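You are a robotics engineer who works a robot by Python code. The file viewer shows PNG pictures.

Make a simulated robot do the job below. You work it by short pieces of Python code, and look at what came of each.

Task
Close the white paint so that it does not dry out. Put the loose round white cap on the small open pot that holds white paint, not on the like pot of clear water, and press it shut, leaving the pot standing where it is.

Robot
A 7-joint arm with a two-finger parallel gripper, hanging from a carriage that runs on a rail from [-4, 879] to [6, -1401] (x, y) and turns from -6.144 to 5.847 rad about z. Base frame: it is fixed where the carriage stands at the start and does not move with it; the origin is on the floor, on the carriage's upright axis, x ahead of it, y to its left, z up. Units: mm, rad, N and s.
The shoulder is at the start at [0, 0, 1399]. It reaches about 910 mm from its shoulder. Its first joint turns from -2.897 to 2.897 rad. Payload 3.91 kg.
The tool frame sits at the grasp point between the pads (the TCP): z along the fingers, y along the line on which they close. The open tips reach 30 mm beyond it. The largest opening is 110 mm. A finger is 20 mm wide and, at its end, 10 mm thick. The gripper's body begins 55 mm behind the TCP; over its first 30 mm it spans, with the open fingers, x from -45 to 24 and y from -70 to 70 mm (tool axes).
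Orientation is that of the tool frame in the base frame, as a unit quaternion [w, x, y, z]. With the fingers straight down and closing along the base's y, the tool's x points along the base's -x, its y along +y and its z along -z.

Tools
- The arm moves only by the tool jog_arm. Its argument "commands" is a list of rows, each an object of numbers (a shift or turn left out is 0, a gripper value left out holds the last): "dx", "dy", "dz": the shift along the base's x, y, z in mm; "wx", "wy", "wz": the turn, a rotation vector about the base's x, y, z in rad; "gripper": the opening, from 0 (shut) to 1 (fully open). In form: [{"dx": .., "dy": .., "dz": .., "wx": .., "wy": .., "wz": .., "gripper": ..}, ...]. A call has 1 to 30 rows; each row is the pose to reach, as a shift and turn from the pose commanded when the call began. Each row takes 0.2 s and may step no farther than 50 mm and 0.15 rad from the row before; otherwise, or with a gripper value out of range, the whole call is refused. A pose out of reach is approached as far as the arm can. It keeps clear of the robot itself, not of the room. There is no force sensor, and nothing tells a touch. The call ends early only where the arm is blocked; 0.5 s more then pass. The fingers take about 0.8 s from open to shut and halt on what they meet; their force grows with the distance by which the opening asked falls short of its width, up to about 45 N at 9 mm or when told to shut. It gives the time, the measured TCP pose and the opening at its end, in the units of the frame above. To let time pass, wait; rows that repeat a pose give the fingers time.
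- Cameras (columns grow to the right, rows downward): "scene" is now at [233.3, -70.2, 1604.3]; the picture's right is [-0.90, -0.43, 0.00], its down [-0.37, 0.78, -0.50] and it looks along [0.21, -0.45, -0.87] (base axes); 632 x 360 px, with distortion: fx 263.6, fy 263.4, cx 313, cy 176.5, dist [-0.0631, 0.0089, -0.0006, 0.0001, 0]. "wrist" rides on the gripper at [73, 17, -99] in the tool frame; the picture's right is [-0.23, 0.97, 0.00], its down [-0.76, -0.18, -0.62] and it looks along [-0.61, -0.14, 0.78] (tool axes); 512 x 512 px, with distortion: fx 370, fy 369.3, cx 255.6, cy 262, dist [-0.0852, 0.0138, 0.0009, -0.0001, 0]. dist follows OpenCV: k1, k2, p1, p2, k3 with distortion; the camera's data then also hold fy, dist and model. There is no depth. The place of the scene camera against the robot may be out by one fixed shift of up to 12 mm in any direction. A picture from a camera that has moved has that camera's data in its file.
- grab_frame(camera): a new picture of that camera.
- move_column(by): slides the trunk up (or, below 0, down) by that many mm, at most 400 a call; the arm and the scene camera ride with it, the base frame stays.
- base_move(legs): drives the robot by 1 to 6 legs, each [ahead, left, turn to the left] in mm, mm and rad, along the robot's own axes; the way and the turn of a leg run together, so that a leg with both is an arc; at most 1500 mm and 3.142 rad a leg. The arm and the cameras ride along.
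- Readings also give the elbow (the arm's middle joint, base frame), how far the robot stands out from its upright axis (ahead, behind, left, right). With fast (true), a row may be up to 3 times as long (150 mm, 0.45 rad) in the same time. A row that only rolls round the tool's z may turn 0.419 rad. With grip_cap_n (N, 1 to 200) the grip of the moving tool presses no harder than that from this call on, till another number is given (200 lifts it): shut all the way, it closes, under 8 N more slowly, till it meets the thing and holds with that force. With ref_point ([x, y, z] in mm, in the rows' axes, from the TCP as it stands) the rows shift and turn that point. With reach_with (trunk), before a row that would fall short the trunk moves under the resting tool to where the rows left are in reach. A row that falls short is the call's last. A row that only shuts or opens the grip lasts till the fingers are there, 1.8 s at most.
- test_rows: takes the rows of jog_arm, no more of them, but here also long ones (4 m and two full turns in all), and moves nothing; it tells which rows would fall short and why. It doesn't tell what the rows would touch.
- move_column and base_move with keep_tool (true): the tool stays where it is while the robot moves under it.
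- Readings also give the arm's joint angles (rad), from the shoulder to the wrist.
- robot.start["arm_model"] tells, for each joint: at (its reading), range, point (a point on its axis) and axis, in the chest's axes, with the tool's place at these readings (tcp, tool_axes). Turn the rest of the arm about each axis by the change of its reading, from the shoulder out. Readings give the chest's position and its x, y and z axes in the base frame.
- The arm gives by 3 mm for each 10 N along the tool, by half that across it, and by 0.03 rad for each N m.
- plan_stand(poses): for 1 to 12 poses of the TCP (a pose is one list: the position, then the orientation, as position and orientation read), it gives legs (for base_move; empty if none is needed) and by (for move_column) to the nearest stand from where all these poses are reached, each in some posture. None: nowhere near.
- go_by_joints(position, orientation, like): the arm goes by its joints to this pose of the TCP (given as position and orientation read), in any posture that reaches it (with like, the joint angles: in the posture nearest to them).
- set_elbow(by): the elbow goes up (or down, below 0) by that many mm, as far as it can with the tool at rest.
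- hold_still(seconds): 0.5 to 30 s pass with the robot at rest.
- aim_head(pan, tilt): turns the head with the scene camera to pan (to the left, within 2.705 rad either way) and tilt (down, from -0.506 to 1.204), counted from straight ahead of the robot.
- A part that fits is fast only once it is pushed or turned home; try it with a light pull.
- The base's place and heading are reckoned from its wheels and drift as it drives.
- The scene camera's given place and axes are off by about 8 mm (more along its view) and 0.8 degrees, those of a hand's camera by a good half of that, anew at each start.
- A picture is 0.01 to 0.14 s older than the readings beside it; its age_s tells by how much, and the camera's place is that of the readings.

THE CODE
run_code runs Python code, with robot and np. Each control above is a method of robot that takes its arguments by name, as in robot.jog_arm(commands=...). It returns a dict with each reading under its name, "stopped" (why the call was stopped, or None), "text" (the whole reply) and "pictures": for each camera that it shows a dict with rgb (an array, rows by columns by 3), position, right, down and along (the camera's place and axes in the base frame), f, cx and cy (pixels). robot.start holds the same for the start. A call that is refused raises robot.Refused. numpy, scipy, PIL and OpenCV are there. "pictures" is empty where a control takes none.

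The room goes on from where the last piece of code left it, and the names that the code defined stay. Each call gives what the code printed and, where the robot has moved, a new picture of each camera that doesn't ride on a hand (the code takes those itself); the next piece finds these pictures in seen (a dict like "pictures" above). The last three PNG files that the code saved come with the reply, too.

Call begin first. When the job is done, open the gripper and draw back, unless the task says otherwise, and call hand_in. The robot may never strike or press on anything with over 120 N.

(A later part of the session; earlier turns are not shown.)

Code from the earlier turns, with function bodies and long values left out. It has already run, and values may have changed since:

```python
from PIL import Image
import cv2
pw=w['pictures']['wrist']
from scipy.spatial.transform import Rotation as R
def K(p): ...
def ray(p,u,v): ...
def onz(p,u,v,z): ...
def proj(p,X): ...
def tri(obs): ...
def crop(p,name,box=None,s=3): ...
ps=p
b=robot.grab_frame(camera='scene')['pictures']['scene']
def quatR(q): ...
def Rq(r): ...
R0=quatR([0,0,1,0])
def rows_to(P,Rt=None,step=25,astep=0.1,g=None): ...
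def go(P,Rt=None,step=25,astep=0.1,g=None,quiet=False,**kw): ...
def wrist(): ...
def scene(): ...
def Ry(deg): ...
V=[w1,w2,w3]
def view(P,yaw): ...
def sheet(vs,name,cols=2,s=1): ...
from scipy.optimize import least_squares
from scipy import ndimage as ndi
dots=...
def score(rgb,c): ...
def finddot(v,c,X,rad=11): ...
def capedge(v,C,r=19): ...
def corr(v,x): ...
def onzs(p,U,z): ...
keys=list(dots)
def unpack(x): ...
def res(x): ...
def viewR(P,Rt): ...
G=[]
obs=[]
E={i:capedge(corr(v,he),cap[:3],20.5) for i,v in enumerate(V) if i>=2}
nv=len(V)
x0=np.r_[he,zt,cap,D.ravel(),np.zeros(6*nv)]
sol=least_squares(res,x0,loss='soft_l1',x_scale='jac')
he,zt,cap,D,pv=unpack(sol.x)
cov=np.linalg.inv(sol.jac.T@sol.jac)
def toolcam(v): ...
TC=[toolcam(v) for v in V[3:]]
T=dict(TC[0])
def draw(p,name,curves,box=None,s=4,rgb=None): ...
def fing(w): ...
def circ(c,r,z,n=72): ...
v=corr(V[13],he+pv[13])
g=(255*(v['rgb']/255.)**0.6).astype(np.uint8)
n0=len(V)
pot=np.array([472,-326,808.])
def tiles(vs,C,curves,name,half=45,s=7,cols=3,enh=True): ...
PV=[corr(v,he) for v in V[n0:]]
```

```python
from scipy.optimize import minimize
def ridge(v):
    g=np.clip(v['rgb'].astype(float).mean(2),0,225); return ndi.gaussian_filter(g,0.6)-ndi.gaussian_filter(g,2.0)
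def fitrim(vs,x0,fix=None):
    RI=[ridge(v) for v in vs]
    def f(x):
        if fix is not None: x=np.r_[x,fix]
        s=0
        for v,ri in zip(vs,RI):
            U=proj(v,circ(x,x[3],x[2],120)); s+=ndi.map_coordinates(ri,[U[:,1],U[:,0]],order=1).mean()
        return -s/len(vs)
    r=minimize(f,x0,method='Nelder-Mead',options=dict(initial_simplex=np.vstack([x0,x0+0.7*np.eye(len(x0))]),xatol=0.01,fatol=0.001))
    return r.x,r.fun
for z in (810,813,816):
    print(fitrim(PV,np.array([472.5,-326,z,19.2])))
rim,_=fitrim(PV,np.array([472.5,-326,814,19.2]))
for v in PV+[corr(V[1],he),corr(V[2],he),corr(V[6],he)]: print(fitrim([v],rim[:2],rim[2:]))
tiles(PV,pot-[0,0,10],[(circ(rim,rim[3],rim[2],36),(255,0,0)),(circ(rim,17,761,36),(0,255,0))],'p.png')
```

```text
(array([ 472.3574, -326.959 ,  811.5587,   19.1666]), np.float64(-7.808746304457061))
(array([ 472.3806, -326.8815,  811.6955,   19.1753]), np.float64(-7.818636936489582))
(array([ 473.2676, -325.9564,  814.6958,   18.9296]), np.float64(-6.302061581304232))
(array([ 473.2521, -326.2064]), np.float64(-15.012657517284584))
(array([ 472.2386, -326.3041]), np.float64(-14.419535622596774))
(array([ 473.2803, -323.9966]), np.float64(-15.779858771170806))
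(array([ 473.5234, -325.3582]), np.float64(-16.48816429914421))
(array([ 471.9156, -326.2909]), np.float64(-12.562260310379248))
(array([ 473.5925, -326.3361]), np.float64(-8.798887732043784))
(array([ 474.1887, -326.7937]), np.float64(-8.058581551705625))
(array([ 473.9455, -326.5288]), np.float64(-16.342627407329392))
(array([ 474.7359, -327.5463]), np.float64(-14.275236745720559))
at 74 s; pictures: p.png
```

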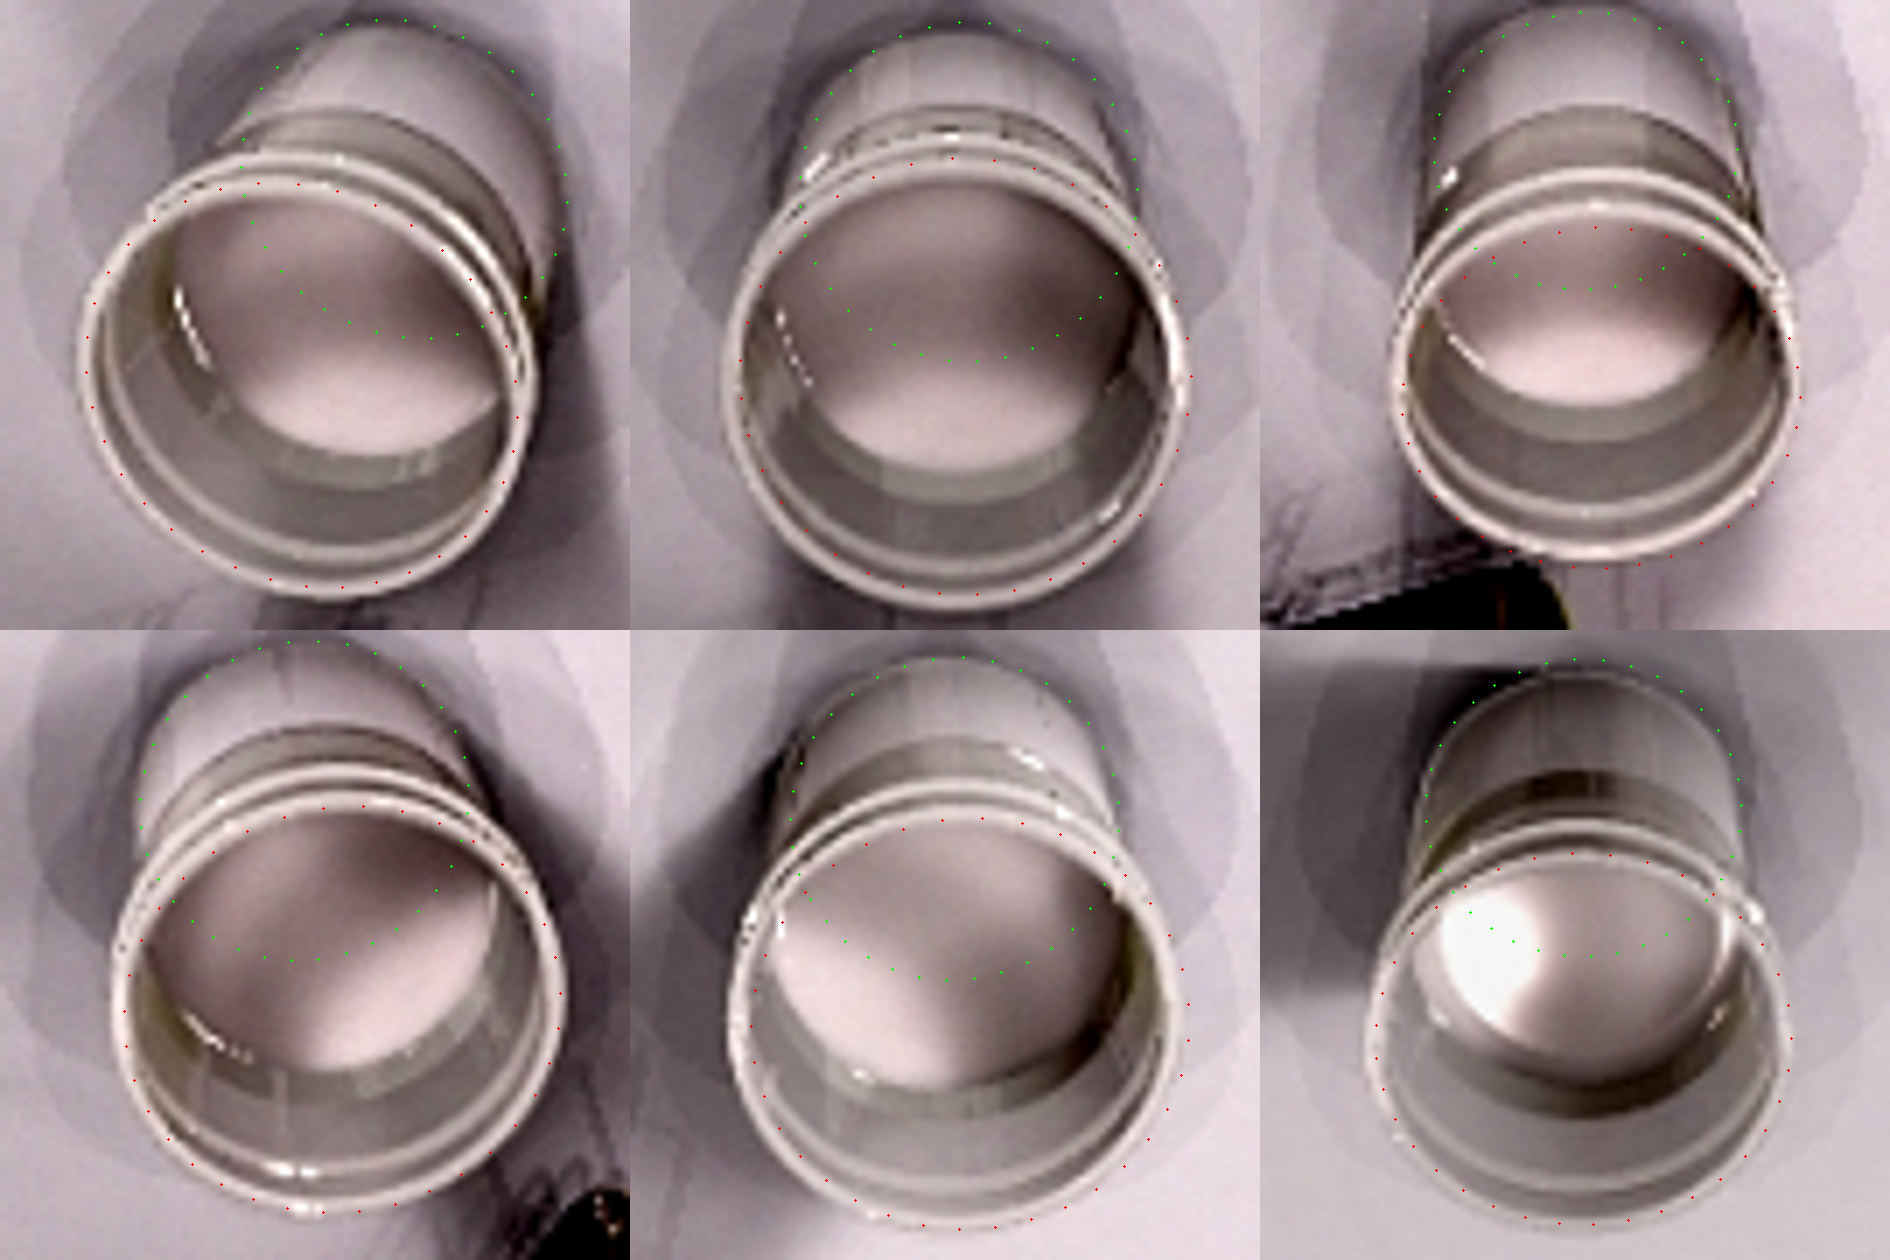

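```python
def rimpts(v,c):
    x,_=fitrim([v],c[:2],c[2:]); ri=ridge(v); pts=[]
    for t in np.arange(0,360,8):
        rr=np.linspace(-1.0,1.0,41)+c[3]
        U=proj(v,np.stack([x[0]+rr*np.cos(np.radians(t)),x[1]+rr*np.sin(np.radians(t)),np.full(41,c[2])],1))
        if U[:,1].min()<2: continue
        val=ndi.map_coordinates(ri,[U[:,1],U[:,0]],order=3); j=val.argmax()
        if 0<j<40 and val[j]>5: pts.append(U[j])
    return np.array(pts)
c=np.array([473.4,-326.1,814,19.0])
RP={i:rimpts(corr(V[i],he),c) for i in [1,2,6]+list(range(n0,n0+6))}
print({i:len(e) for i,e in RP.items()})
for i in range(n0,n0+6):
    e=capedge(corr(V[i],he),cap[:3],20.5)
    P=onzs(corr(V[i],he),e[:,1:],cap[2]); d=np.hypot(*(P[:,:2]-cap[:2]).T)-20.5
    E[i]=e[(np.abs(d)<2)&(e[:,1]<508)]
nv=len(V)
nomT=np.array([73,17,-99.])
def corr2(v,he,p):
    q=corr(v,he); Rr=R.from_rotvec(p[3:]).as_matrix()
    q['position']=q['position']+p[:3]
    for k in ('right','down','along'): q[k]=Rr@q[k]
    return q
def res2(x):
    rm=x[-4:]; he,zt,cap,D,pv=unpack(x[:-4]); out=[]
    Vc=[corr2(v,he,pv[i]) for i,v in enumerate(V)]
    for i,k,u in obs: out+=list((proj(Vc[i],[*D[keys.index(k)],zt])[0]-u)/0.2)
    for i,e in E.items():
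        m=(np.abs(((e[:,0]-268+180)%360)-180)>30)
        P=onzs(Vc[i],e[m,1:],cap[2]); out+=list((np.hypot(P[:,0]-cap[0],P[:,1]-cap[1])-cap[3])/0.5)
    for i,e in RP.items():
        P=onzs(Vc[i],e,rm[2]); out+=list((np.hypot(P[:,0]-rm[0],P[:,1]-rm[1])-rm[3])/0.4)
    out+=list(he[:3]/4)+list(he[3:]/0.008)
    out+=list((pv[:,:3]/0.8).ravel())+list((pv[:,3:]/0.0015).ravel())
    return np.array(out)
x0=np.r_[he,zt,cap,D.ravel(),np.zeros(6*nv),c]
sol2=least_squares(res2,x0,loss='soft_l1',x_scale='jac',max_nfev=40)
he2,zt2,cap2,D2,pv2=unpack(sol2.x[:-4]); rim2=sol2.x[-4:]
print(he2,zt2,cap2,rim2,sep='\n')
cov=np.linalg.inv(sol2.jac.T@sol2.jac); sd=np.sqrt(np.diag(cov)); print(sd[:11],sd[-4:])
for i,v in enumerate(V[3:],3):
    Rc=np.stack([v['right'],v['down'],v['along']],1); Tn=np.stack([pw['right'],pw['down'],pw['along']],1)
    Rt=Rc@Tn.T@R0.as_matrix()
    t=v['position']-Rt@np.array([75,17.2,-99])
    print(i,v['tcp'],t.round(1),(t+pv2[i,:3]).round(1),pv2[i,3:])
```

```text
{1: 39, 2: 43, 6: 44, 16: 45, 17: 45, 18: 45, 19: 45, 20: 43, 21: 40}
Traceback (most recent call last):
  File "code17", line 16, in <module>
    P=onzs(corr(V[i],he),e[:,1:],cap[2]); d=np.hypot(*(P[:,:2]-cap[:2]).T)-20.5
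                         ~^^^^^^
IndexError: too many indices for array: array is 1-dimensional, but 2 were indexed
at 74 s; pictures: none, as the robot has not moved
```

```python
for i in range(n0,n0+6):
    E.pop(i,None)
    e=capedge(corr(V[i],he),cap[:3],20.5)
    if len(e)<10: continue
    P=onzs(corr(V[i],he),e[:,1:],cap[2]); d=np.hypot(*(P[:,:2]-cap[:2]).T)-20.5
    e=e[(np.abs(d)<2)&(e[:,1]<508)]
    if len(e)>25: E[i]=e
print(list(E))
nv=len(V)
def corr2(v,he,p):
    q=corr(v,he); Rr=R.from_rotvec(p[3:]).as_matrix()
    q['position']=q['position']+p[:3]
    for k in ('right','down','along'): q[k]=Rr@q[k]
    return q
def res2(x):
    rm=x[-4:]; he,zt,cap,D,pv=unpack(x[:-4]); out=[]
    Vc=[corr2(v,he,pv[i]) for i,v in enumerate(V)]
    for i,k,u in obs: out+=list((proj(Vc[i],[*D[keys.index(k)],zt])[0]-u)/0.2)
    for i,e in E.items():
        m=(np.abs(((e[:,0]-268+180)%360)-180)>30)
        P=onzs(Vc[i],e[m,1:],cap[2]); out+=list((np.hypot(P[:,0]-cap[0],P[:,1]-cap[1])-cap[3])/0.5)
    for i,e in RP.items():
        P=onzs(Vc[i],e,rm[2]); out+=list((np.hypot(P[:,0]-rm[0],P[:,1]-rm[1])-rm[3])/0.4)
    out+=list(he[:3]/4)+list(he[3:]/0.008)
    out+=list((pv[:,:3]/0.8).ravel())+list((pv[:,3:]/0.0015).ravel())
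    return np.array(out)
x0=np.r_[he,zt,cap,D.ravel(),np.zeros(6*nv),c]
sol2=least_squares(res2,x0,loss='soft_l1',x_scale='jac',max_nfev=30)
he2,zt2,cap2,D2,pv2=unpack(sol2.x[:-4]); rim2=sol2.x[-4:]
print(he2,zt2,cap2,rim2,sep='\n')
cov=np.linalg.inv(sol2.jac.T@sol2.jac); sd=np.sqrt(np.diag(cov)); print(sd[:11],sd[-4:])
for i,v in enumerate(V[3:],3):
    Rc=np.stack([v['right'],v['down'],v['along']],1); Tn=np.stack([pw['right'],pw['down'],pw['along']],1)
    Rt=Rc@Tn.T@R0.as_matrix()
    t=v['position']-Rt@np.array([73,17,-99])
    print(i,v['tcp'],t.round(1),(t+pv2[i,:3]).round(1),pv2[i,3:])
```

```text
[2, 3, 4, 5, 6, 7, 8, 9, 10, 11, 12, 13, 14, 15, 16, 17, 18, 20, 21]
[ 1.1666 -1.2037 -5.8088  0.0006 -0.0028 -0.0019]
758.7278988252225
[ 631.3357 -357.3298  771.5586   20.5559]
[ 473.3491 -326.3305  813.5522   19.0397]
[0.3843 0.9104 1.1696 0.001  0.0016 0.0018 1.4275 0.3579 0.3332 1.4001 0.0658] [0.3872 0.3441 1.4123 0.0671]
3 [559.4, -338.4, 939.2] [ 559.7 -339.3  939.2] [ 560.2 -339.   939.9] [-0.0001 -0.0006 -0.    ]
4 [560.0, -340.6, 938.9] [ 559.1 -340.6  939.7] [ 559.9 -340.8  939.5] [-0.0005 -0.0002  0.0011]
5 [561.8, -340.8, 940.0] [ 560.5 -341.5  939.4] [ 560.3 -341.2  939.5] [ 0.0007  0.0006 -0.0003]
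6 [560.4, -339.7, 940.7] [ 560.3 -341.6  940. ] [ 559.4 -340.5  940.1] [ 0.0005  0.0009 -0.0004]
7 [622.4, -359.9, 880.1] [ 620.  -359.3  880.3] [ 620.2 -359.4  879.9] [ 0.      0.0002 -0.0011]
8 [618.6, -361.9, 880.3] [ 618.1 -362.1  879.9] [ 618.7 -361.9  880. ] [ 0.0004 -0.0004  0.0005]
9 [621.4, -362.2, 878.6] [ 619.4 -362.   879. ] [ 619.6 -362.   878.5] [ 0.0008 -0.0004 -0.0006]
10 [620.4, -363.9, 878.6] [ 619.4 -362.6  879.1] [ 619.6 -362.9  879. ] [ 0.     -0.0001 -0.0001]
11 [620.2, -363.2, 878.6] [ 620.5 -363.1  880.4] [ 620.6 -362.5  880.5] [-0.0004  0.     -0.0005]
12 [609.6, -363.1, 830.1] [ 608.9 -361.8  828.6] [ 609.  -361.4  829.1] [-0.0008 -0.0004  0.0005]
13 [575.0, -345.8, 880.5] [ 575.4 -345.9  878.9] [ 574.6 -346.4  879.8] [-0.0009 -0.001   0.0005]
14 [595.3, -349.6, 879.8] [ 594.7 -349.5  880.1] [ 594.8 -349.9  879.8] [0.0002 0.     0.0004]
15 [595.9, -376.3, 879.1] [ 596.8 -376.5  879.5] [ 596.  -376.5  879.4] [ 0.0001 -0.0001 -0.0004]
16 [530.3, -325.7, 925.4] [ 529.3 -325.4  924.9] [ 529.4 -325.3  924.9] [ 0.0002 -0.0004  0.    ]
17 [474.9, -327.8, 925.8] [ 473.5 -326.9  925.3] [ 474.3 -326.7  925.1] [ 0.0001 -0.0009 -0.0009]
18 [474.7, -276.4, 924.0] [ 474.  -275.   924.2] [ 474.  -276.6  924. ] [-0.0002  0.0006  0.0001]
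19 [474.9, -301.2, 923.7] [ 473.6 -299.6  923.7] [ 473.5 -300.   923.6] [-0.0002  0.0001  0.0001]
20 [461.9, -320.8, 924.7] [ 459.2 -320.7  924.2] [ 460.  -320.6  924.3] [ 0.0002 -0.0004  0.0002]
21 [439.9, -319.0, 924.6] [ 441.  -320.7  923.4] [ 439.8 -321.   924.3] [ 0.0003 -0.0001  0.0013]
at 74 s; pictures: none, as the robot has not moved
```

```python
he=he2; zt=zt2; cap=cap2; rim=rim2
sc=scene()
print('stick top',tri([(ps,557/3,535/3),(b,907/3,475/3),(sc,285,129)]))
print('box corner',tri([(corr(V[0],he),299.5,178),(corr(V[1],he),190,243),(corr(V[2],he),118,57),(corr(V[21],he),(1466-1280)/1.25,(777-462.5)/1.25)]))
go((560,-335,935),Ry(-45))
go((625,-360,900),Ry(-90),g=0.55)
r=go((631.3,-357.3,825),Ry(-90),step=15)
# camera in the tool frame (nominal place plus the fitted mount error)
Tn=dict(pw); Tn['position']=np.array([73,17,-99.])
pw0=corr(dict(pw,position=np.zeros(3)),he)
M=R0.as_matrix().T
T=dict(pw0); T['position']=np.array([73,17,-99.])+M@pw0['position']
for k in ('right','down','along'): T[k]=M@pw0[k]
print(T['position'],T['right'],T['down'],T['along'])
w=wrist(); wc=corr(w,he)
e=capedge(wc,cap[:3],20.5)
draw(wc,'c.png',[(circ(cap,20.5,cap[2]),(255,0,0))],(100,80,420,330),4)
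```

```text
stick top (array([ 762.4078, -261.951 ,  892.7847]), [4.2, 3.0, 1.3])
box corner (array([ 456.7649, -378.1368,  882.0612]), [1.6, 1.1, 0.5, 0.3])
stopped None pos [559.3, -335.2, 936.6] q [-0.001, 0.383, 0.924, -0.002] w 110.2 elbow [288.4, -123.0, 1160.9] j [-0.744, 1.487, 1.614, 1.506, -1.494, -1.522, 0.019]
stopped None pos [624.4, -360.1, 901.1] q [0.001, 0.709, 0.706, -0.001] w 60.0 elbow [326.5, -193.7, 1148.7] j [-0.524, 1.436, 1.639, 1.131, -1.48, -1.454, 0.958]
stopped None pos [631.5, -358.3, 825.0] q [0.001, 0.708, 0.706, -0.001] w 60.0 elbow [326.8, -214.6, 1109.4] j [-0.464, 1.319, 1.658, 0.983, -1.408, -1.361, 1.028]
[  77.1759   19.1704 -102.7952] [-0.2273  0.9738  0.0031] [-0.7627 -0.176  -0.6224] [-0.6055 -0.1438  0.7827]
at 80 s; pictures: scene, c.png
```

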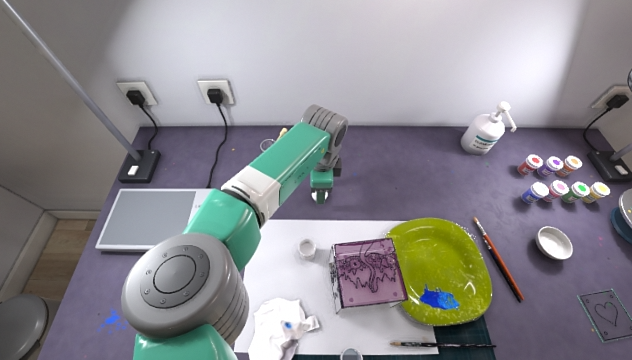

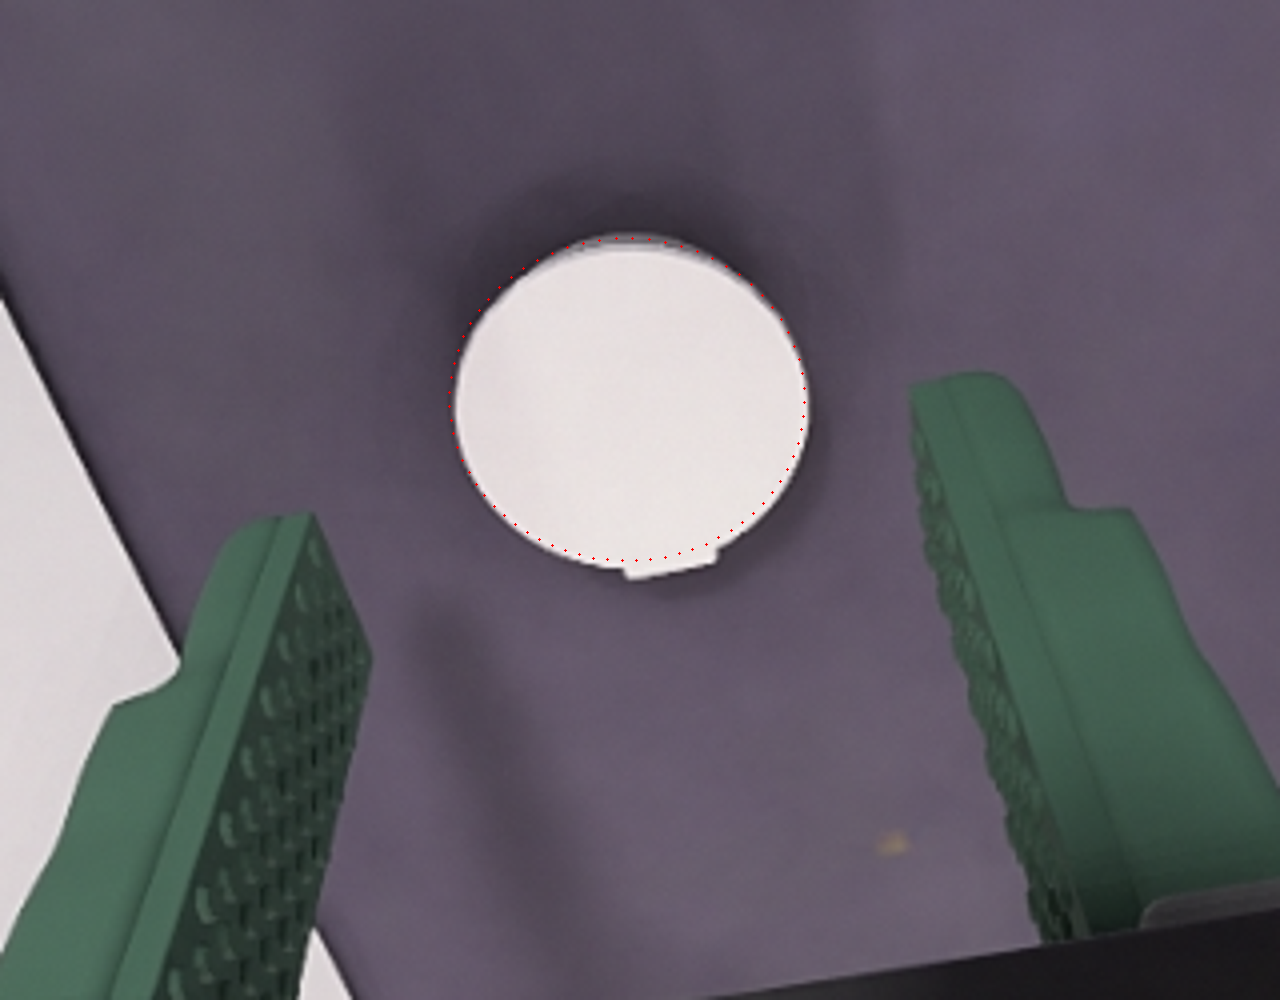

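```python
def captool(rgb,guess,r=20.55,excl=((180,28),),fixz=None):
    t=dict(T,rgb=rgb); C=np.array(guess,float)
    for it in range(2):
        u0=proj(t,C)[0]; g=rgb.astype(float).min(2); pts=[]
        for a_ in np.arange(0,360,4):
            if any(abs((a_-c_+180)%360-180)<h for c_,h in excl): continue
            dvec=np.array([np.cos(np.radians(a_)),np.sin(np.radians(a_)),0])
            ss=np.linspace(r-5,r+5,201); P=proj(t,C+ss[:,None]*dvec)
            val=ndi.map_coordinates(g,[P[:,1],P[:,0]],order=1); hi=val[:20].mean()
            j=np.argmax(val<hi-45)
            if j>0: pts.append(P[j])
        def f(x):
            P=onzs(t,pts,x[2] if fixz is None else fixz); return np.hypot(P[:,0]-x[0],P[:,1]-x[1])-r
        s=least_squares(f,C,loss='soft_l1',f_scale=0.15); C=s.x
        if fixz is not None: C[2]=fixz
    return C,np.median(np.abs(s.fun)),len(pts)
print(captool(w['rgb'],[0,0,53]))
r=go((631.3,-357.3,808),step=8)
w=wrist(); print(captool(w['rgb'],[0,0,36]))
```

```text
(array([ 0.5366,  1.5943, 54.788 ]), np.float64(0.07039425518683018), 77)
stopped None pos [629.6, -357.6, 807.4] q [0.001, 0.708, 0.706, -0.001] w 60.0 elbow [324.9, -219.9, 1103.3] j [-0.45, 1.304, 1.689, 0.948, -1.421, -1.323, 1.042]
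(array([-0.508 ,  2.2132, 36.1237]), np.float64(0.10026419569241796), 77)
at 81 s; pictures: scene
```

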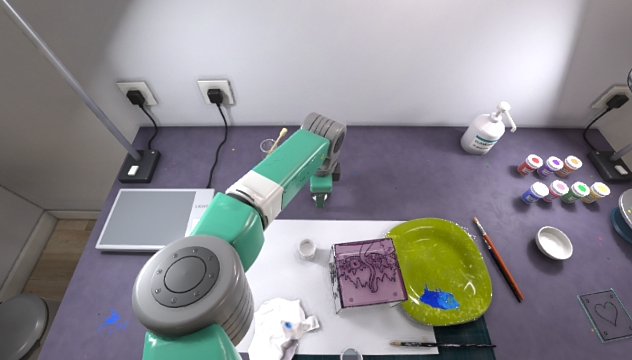

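```python
r=go((633.2,-357.6,796.3),step=6)
robot.hold_still(seconds=0.5)
w=wrist(); print(captool(w['rgb'],[0,0,24.5]))
crop(w,'c.png',(120,130,400,360),4)
```

```text
stopped None pos [631.6, -359.7, 795.4] q [0.001, 0.708, 0.706, -0.001] w 60.0 elbow [323.9, -228.6, 1096.9] j [-0.428, 1.286, 1.686, 0.901, -1.415, -1.307, 1.065]
(array([ 0.2219, -0.4647, 24.6848]), np.float64(0.10473660432537102), 77)
at 83 s; pictures: scene, c.png
```

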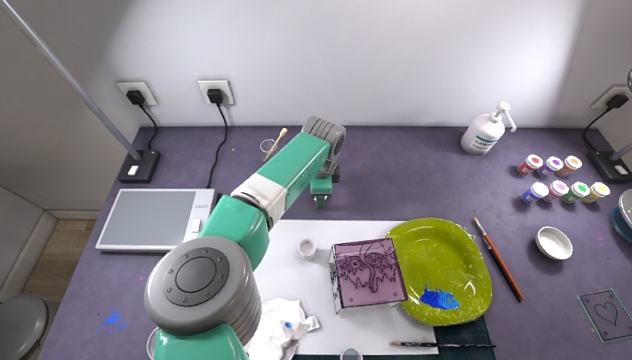

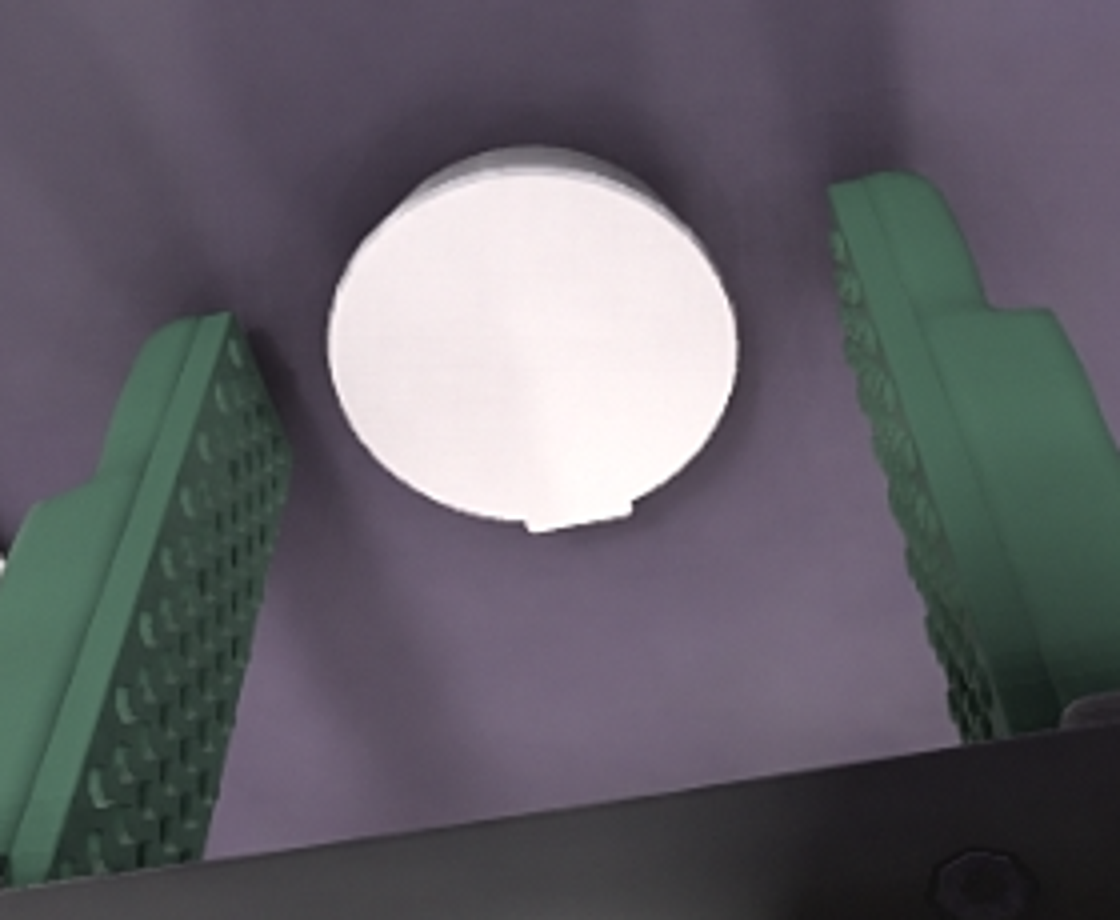

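```python
r=robot.jog_arm(commands=[{'gripper':0.43}]); print(r['gripper_width'])
r=robot.jog_arm(commands=[{'gripper':0.0}],grip_cap_n=12); print(r['gripper_width'])
r=robot.hold_still(seconds=0.8); print(r['gripper_width'])
EX=((180,28),(90,25),(270,25))
w=wrist(); print(captool(w['rgb'],[0,0,24.5],excl=EX)); wa=w
r=go((633.2,-357.6,815),step=5)
w=wrist(); print(captool(w['rgb'],[0,0,24.5],excl=EX))
Image.fromarray(np.hstack([draw(x,None,[],(150,130,360,330),4) for x in (wa,w)])).save('c.png')
```

```text
47.4
40.8
40.8
(array([ 0.6963,  0.6821, 23.9461]), np.float64(0.09828629756083984), 53)
stopped None pos [633.7, -357.9, 811.7] q [0.001, 0.708, 0.706, -0.001] w 40.8 elbow [325.4, -222.3, 1100.7] j [-0.442, 1.307, 1.672, 0.932, -1.417, -1.335, 1.052]
(array([ 1.1762,  0.8116, 23.4207]), np.float64(0.10237534059551834), 53)
at 86 s; pictures: scene, c.png
```

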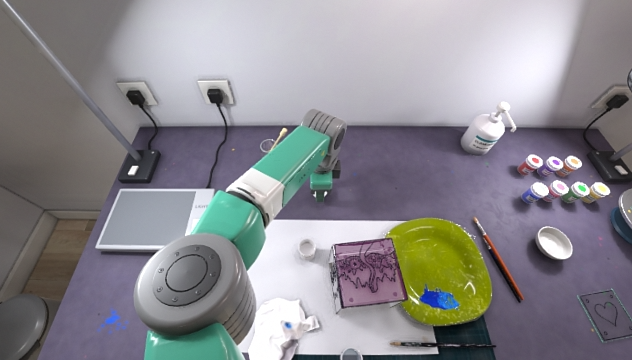

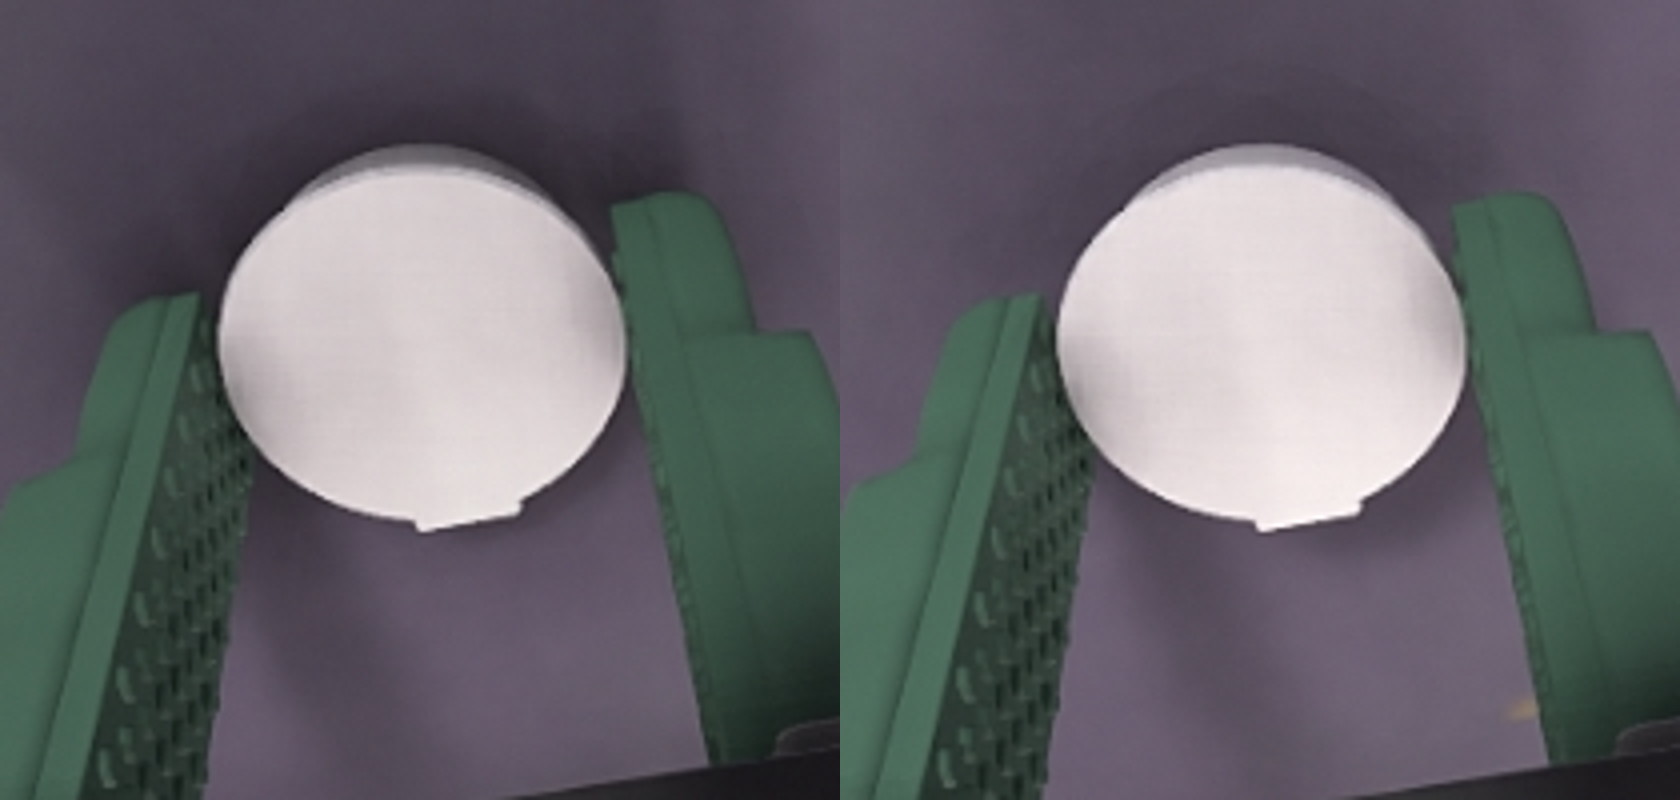

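```python
go((630,-357,900),step=15)
go((540,-326,905),step=15)
go((473.3,-326.3,895),step=12)
robot.hold_still(seconds=0.5)
w=wrist(); print(captool(w['rgb'],[0,0,24.5],excl=EX))
zr=895-rim[2]
t=dict(T,rgb=w['rgb'])
draw(t,'c.png',[(circ([0,0],rim[3],zr,48),(255,0,0))],(150,60,380,330),4)
```

```text
stopped None pos [629.7, -356.0, 900.5] q [0.001, 0.708, 0.706, -0.001] w 40.5 elbow [327.2, -194.1, 1145.7] j [-0.513, 1.426, 1.62, 1.096, -1.464, -1.459, 0.983]
stopped None pos [539.6, -326.0, 903.6] q [0.001, 0.708, 0.706, -0.001] w 40.5 elbow [274.4, -112.1, 1150.4] j [-0.801, 1.438, 1.677, 1.576, -1.438, -1.464, 0.785]
stopped None pos [473.6, -328.9, 894.3] q [0.001, 0.708, 0.706, 0.001] w 40.5 elbow [239.5, -77.5, 1144.8] j [-0.932, 1.431, 1.724, 1.843, -1.395, -1.459, 0.644]
(array([ 8.0136,  4.0033, 13.6037]), np.float64(0.7151922765870999), 30)
at 92 s; pictures: scene, c.png
```

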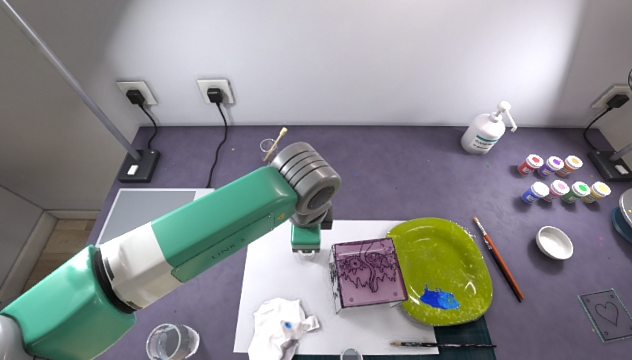

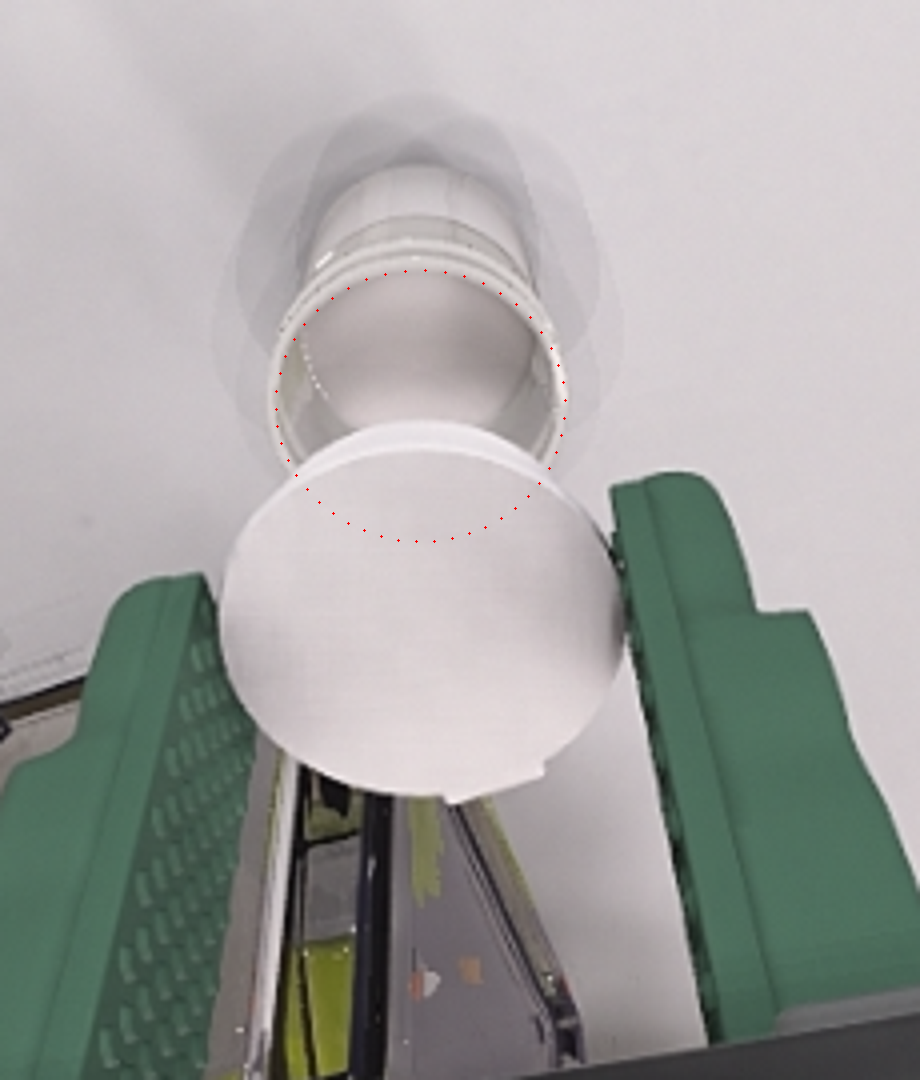

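```python
def cappose(rgb,x0,r=20.55,excl=((185,28),),win=1.6):
    t=dict(T,rgb=rgb); x=np.array(x0,float); g=ndi.gaussian_filter(rgb.astype(float),(0.5,0.5,0))
    for it in range(3):
        Rr=R.from_rotvec([x[3],x[4],0]); pts=[]
        for a_ in np.arange(0,360,4):
            if any(abs((a_-c_+180)%360-180)<h for c_,h in excl): continue
            dvec=Rr.apply([np.cos(np.radians(a_)),np.sin(np.radians(a_)),0])
            ss=np.linspace(r-win,r+win,81); P=proj(t,x[:3]+ss[:,None]*dvec)
            val=np.stack([ndi.map_coordinates(g[...,k],[P[:,1],P[:,0]],order=3) for k in range(3)],1)
            d=np.linalg.norm(val[6:]-val[:-6],axis=1); j=d.argmax()
            if 0<j<len(d)-1 and d[j]>2.5: pts.append(P[j+3])
        pts=np.array(pts)
        n=cv2.undistortPoints(pts.reshape(-1,1,2),K(T),np.array(T['dist']))[:,0]; dd=n[:,:1]*T['right']+n[:,1:]*T['down']+T['along']
        def f(x):
            nn=R.from_rotvec([x[3],x[4],0]).apply([0,0,1]); P=T['position']+dd*(((x[:3]-T['position'])@nn)/(dd@nn))[:,None]
            return np.linalg.norm(P-x[:3],axis=1)-r
        s=least_squares(f,x,loss='cauchy',f_scale=0.1,x_scale=[1,1,1,.05,.05]); x=s.x
    return x,np.median(np.abs(s.fun)),len(pts)
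def capcirc(x,r=20.55,dz=0,n=48): return x[:3]+R.from_rotvec([x[3],x[4],0]).apply(circ([0,0],r,dz,n))
xa=cappose(wa['rgb'],[0.4,0.4,24.3,0,0],win=0.8); print(xa)
xb=cappose(w['rgb'],[0.6,0.4,24.3,0,0],win=1.0); print(xb)
def enh(rgb,lo=120,hi=235): return np.clip((rgb.astype(float)-lo)/(hi-lo)*255,0,255).astype(np.uint8)
Image.fromarray(np.hstack([draw(T,None,[(capcirc(xa[0]),(255,0,0))],(190,150,320,280),7,wa['rgb']),draw(T,None,[(capcirc(xb[0]),(255,0,0)),(capcirc(xa[0]),(0,0,255))],(190,150,320,280),7,enh(w['rgb']))])).save('c.png')
```

```text
(array([ 0.4014,  0.5888, 24.6901, -0.0044, -0.0426]), np.float64(0.043434403046806125), 75)
(array([-0.1161,  0.4383, 25.3639, -0.0023,  0.0074]), np.float64(0.05172204043626749), 71)
at 92 s; pictures: c.png
```

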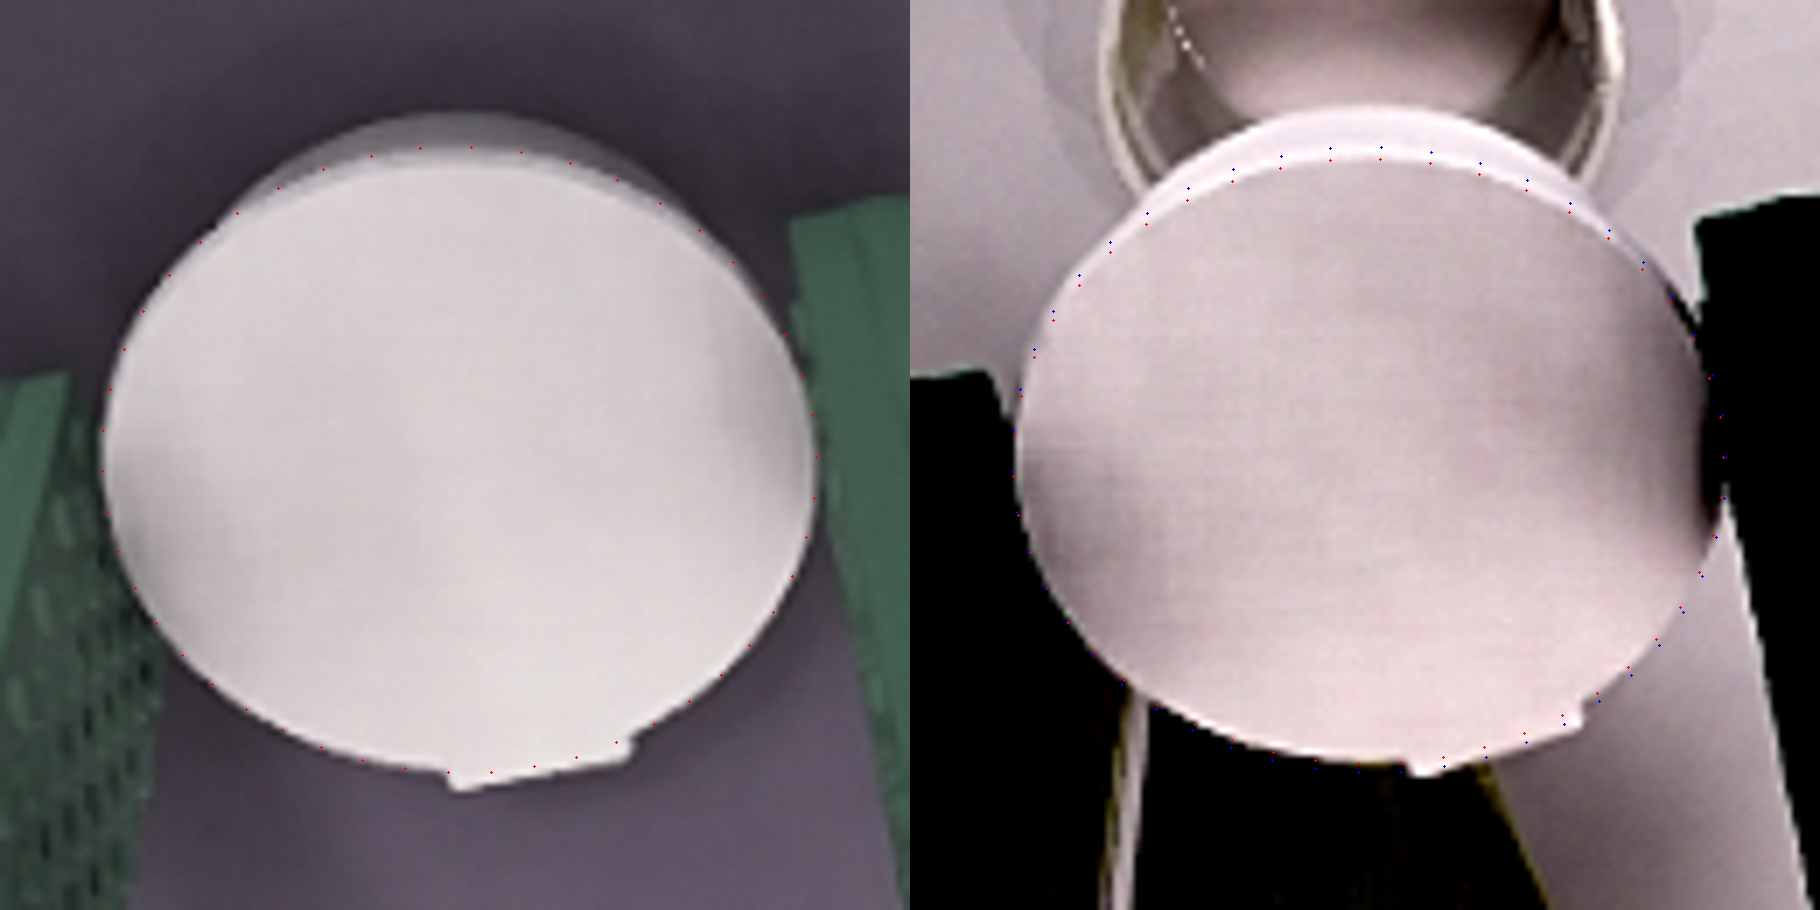

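```python
def rimtool(rgb,z,capx,x0=(0,0),freez=False):
    t=dict(T,rgb=rgb); ri=ridge(t)
    mask=np.zeros((512,512),np.uint8)
    hull=cv2.convexHull(np.vstack([proj(T,capcirc(capx,21.8)),proj(T,capcirc(capx,18.3,13))]).astype(np.float32))
    cv2.fillConvexPoly(mask,hull.round().astype(np.int32),1)
    mask|=cv2.dilate((rgb.mean(2)<120).astype(np.uint8),np.ones((7,7),np.uint8))
    U=proj(T,circ(x0,rim[3],z,180)); ok=mask[U[:,1].round().astype(int),U[:,0].round().astype(int)]==0
    def f(x):
        U=proj(T,circ(x,rim[3],x[2] if freez else z,180))[ok]
        return -ndi.map_coordinates(ri,[U[:,1],U[:,0]],order=1).mean()
    best=[]
    for dx in np.arange(-2,2.1,1):
        s0=np.array([x0[0]+dx,x0[1]]+([z] if freez else []))
        s=minimize(f,s0,method='Nelder-Mead',options=dict(initial_simplex=np.vstack([s0,s0+0.5*np.eye(len(s0))]),xatol=0.02,fatol=0.001))
        best.append((round(s.fun,2),tuple(s.x.round(1).tolist())))
    return sorted(set(best)),int(ok.sum())
capx=xb[0]
print(rimtool(w['rgb'],zr,capx,(0.5,-0.5))); print(rimtool(w['rgb'],zr,capx,(0.5,-0.5),True))
go((473.0,-325.8,872),step=8); robot.hold_still(seconds=0.5)
w=wrist(); zr=872-rim[2]
xb=cappose(w['rgb'],capx,win=1.0); print(xb)
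o=rimtool(w['rgb'],zr,capx);print(o); print(rimtool(w['rgb'],zr,capx,freez=True))
draw(T,'c.png',[(circ(o[0][0][1],rim[3],zr,48),(255,0,0)),(capcirc(xb[0]),(0,0,255))],(185,110,325,280),7,enh(w['rgb']))
```

```text
([(np.float64(-12.71), (1.1, -0.2)), (np.float64(-8.14), (3.2, 0.2)), (np.float64(-1.08), (-3.6, -0.4))], 108)
([(np.float64(-12.85), (1.3, -0.2, 80.7)), (np.float64(-8.34), (3.7, 0.4, 79.6)), (np.float64(-1.1), (-4.0, -0.6, 82.7))], 108)
stopped None pos [471.7, -328.1, 870.6] q [0.0, 0.708, 0.706, -0.001] w 40.5 elbow [237.8, -80.4, 1130.2] j [-0.929, 1.395, 1.759, 1.824, -1.354, -1.435, 0.648]
(array([-0.1626,  0.4426, 25.4584,  0.0005,  0.0067]), np.float64(0.050051814278294415), 70)
([(np.float64(-12.84), (1.7, 1.1)), (np.float64(-0.86), (-2.5, 0.5)), (np.float64(-0.86), (-2.4, 0.5))], 67)
([(np.float64(-12.86), (1.8, 1.2, 58.0)), (np.float64(-1.98), (-0.3, 0.5, 54.3)), (np.float64(-0.94), (-3.1, 0.5, 59.9))], 67)
at 93 s; pictures: scene, c.png
```

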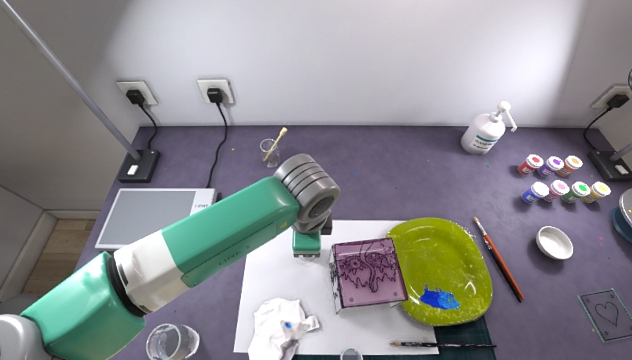

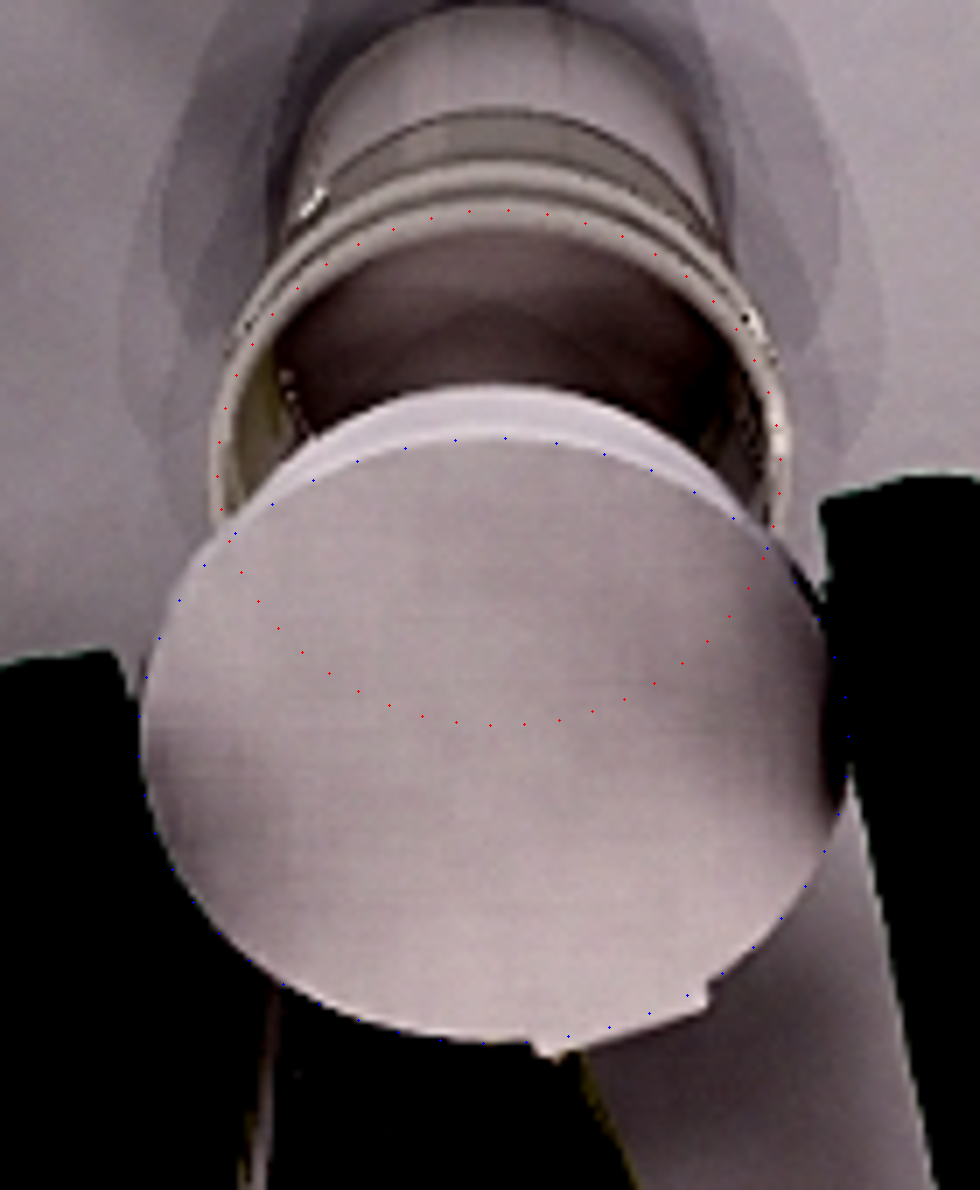

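```python
def look(z,name='c.png'):
    global w
    robot.hold_still(seconds=0.5)
    w=wrist(); zr=z-0.5-rim[2]
    xb=cappose(w['rgb'],capx,win=1.0); print('cap',xb)
    o=rimtool(w['rgb'],zr,capx);print('rim',zr,o); print(rimtool(w['rgb'],zr,capx,freez=True))
    draw(T,name,[(circ(o[0][0][1],rim[3],zr,48),(255,0,0)),(capcirc(xb[0]),(0,0,255))],(185,110,325,280),7,enh(w['rgb'],90,225))
go((473.8,-323.9,862),step=4); look(862,'c0.png')
go((473.8,-323.9,856.5),step=3); look(856.5)
```

```text
stopped None pos [475.3, -325.8, 861.9] q [0.001, 0.708, 0.706, -0.001] w 40.5 elbow [238.9, -77.2, 1122.0] j [-0.93, 1.382, 1.77, 1.808, -1.34, -1.424, 0.661]
cap (array([-0.2043,  0.4237, 25.5021,  0.001 ,  0.0048]), np.float64(0.04969628890782474), 67)
rim 47.94781010313852 ([(np.float64(-14.67), (-1.0, -0.2)), (np.float64(-11.82), (1.6, 0.4))], 79)
([(np.float64(-14.68), (-1.2, -0.3, 48.4)), (np.float64(-14.68), (-1.2, -0.3, 48.5)), (np.float64(-14.68), (-1.2, -0.3, 48.7)), (np.float64(-13.56), (-0.7, -0.2, 54.3)), (np.float64(-13.56), (-0.7, -0.2, 54.4))], 79)
stopped None pos [474.5, -324.5, 855.9] q [0.0, 0.708, 0.706, -0.001] w 40.5 elbow [237.2, -79.1, 1121.0] j [-0.932, 1.375, 1.777, 1.803, -1.333, -1.419, 0.665]
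cap (array([-0.2011,  0.4296, 25.4952,  0.0011,  0.0055]), np.float64(0.04525468743083394), 69)
rim 42.44781010313852 ([(np.float64(-12.94), (1.0, 0.5)), (np.float64(-8.83), (-1.5, -0.1))], 68)
([(np.float64(-14.66), (-1.8, -0.2, 49.9)), (np.float64(-14.06), (-0.1, 0.2, 45.4)), (np.float64(-8.95), (-2.0, -0.2, 43.6)), (np.float64(-8.95), (-2.0, -0.2, 43.7))], 68)
at 96 s; pictures: scene, c0.png, c.png
```

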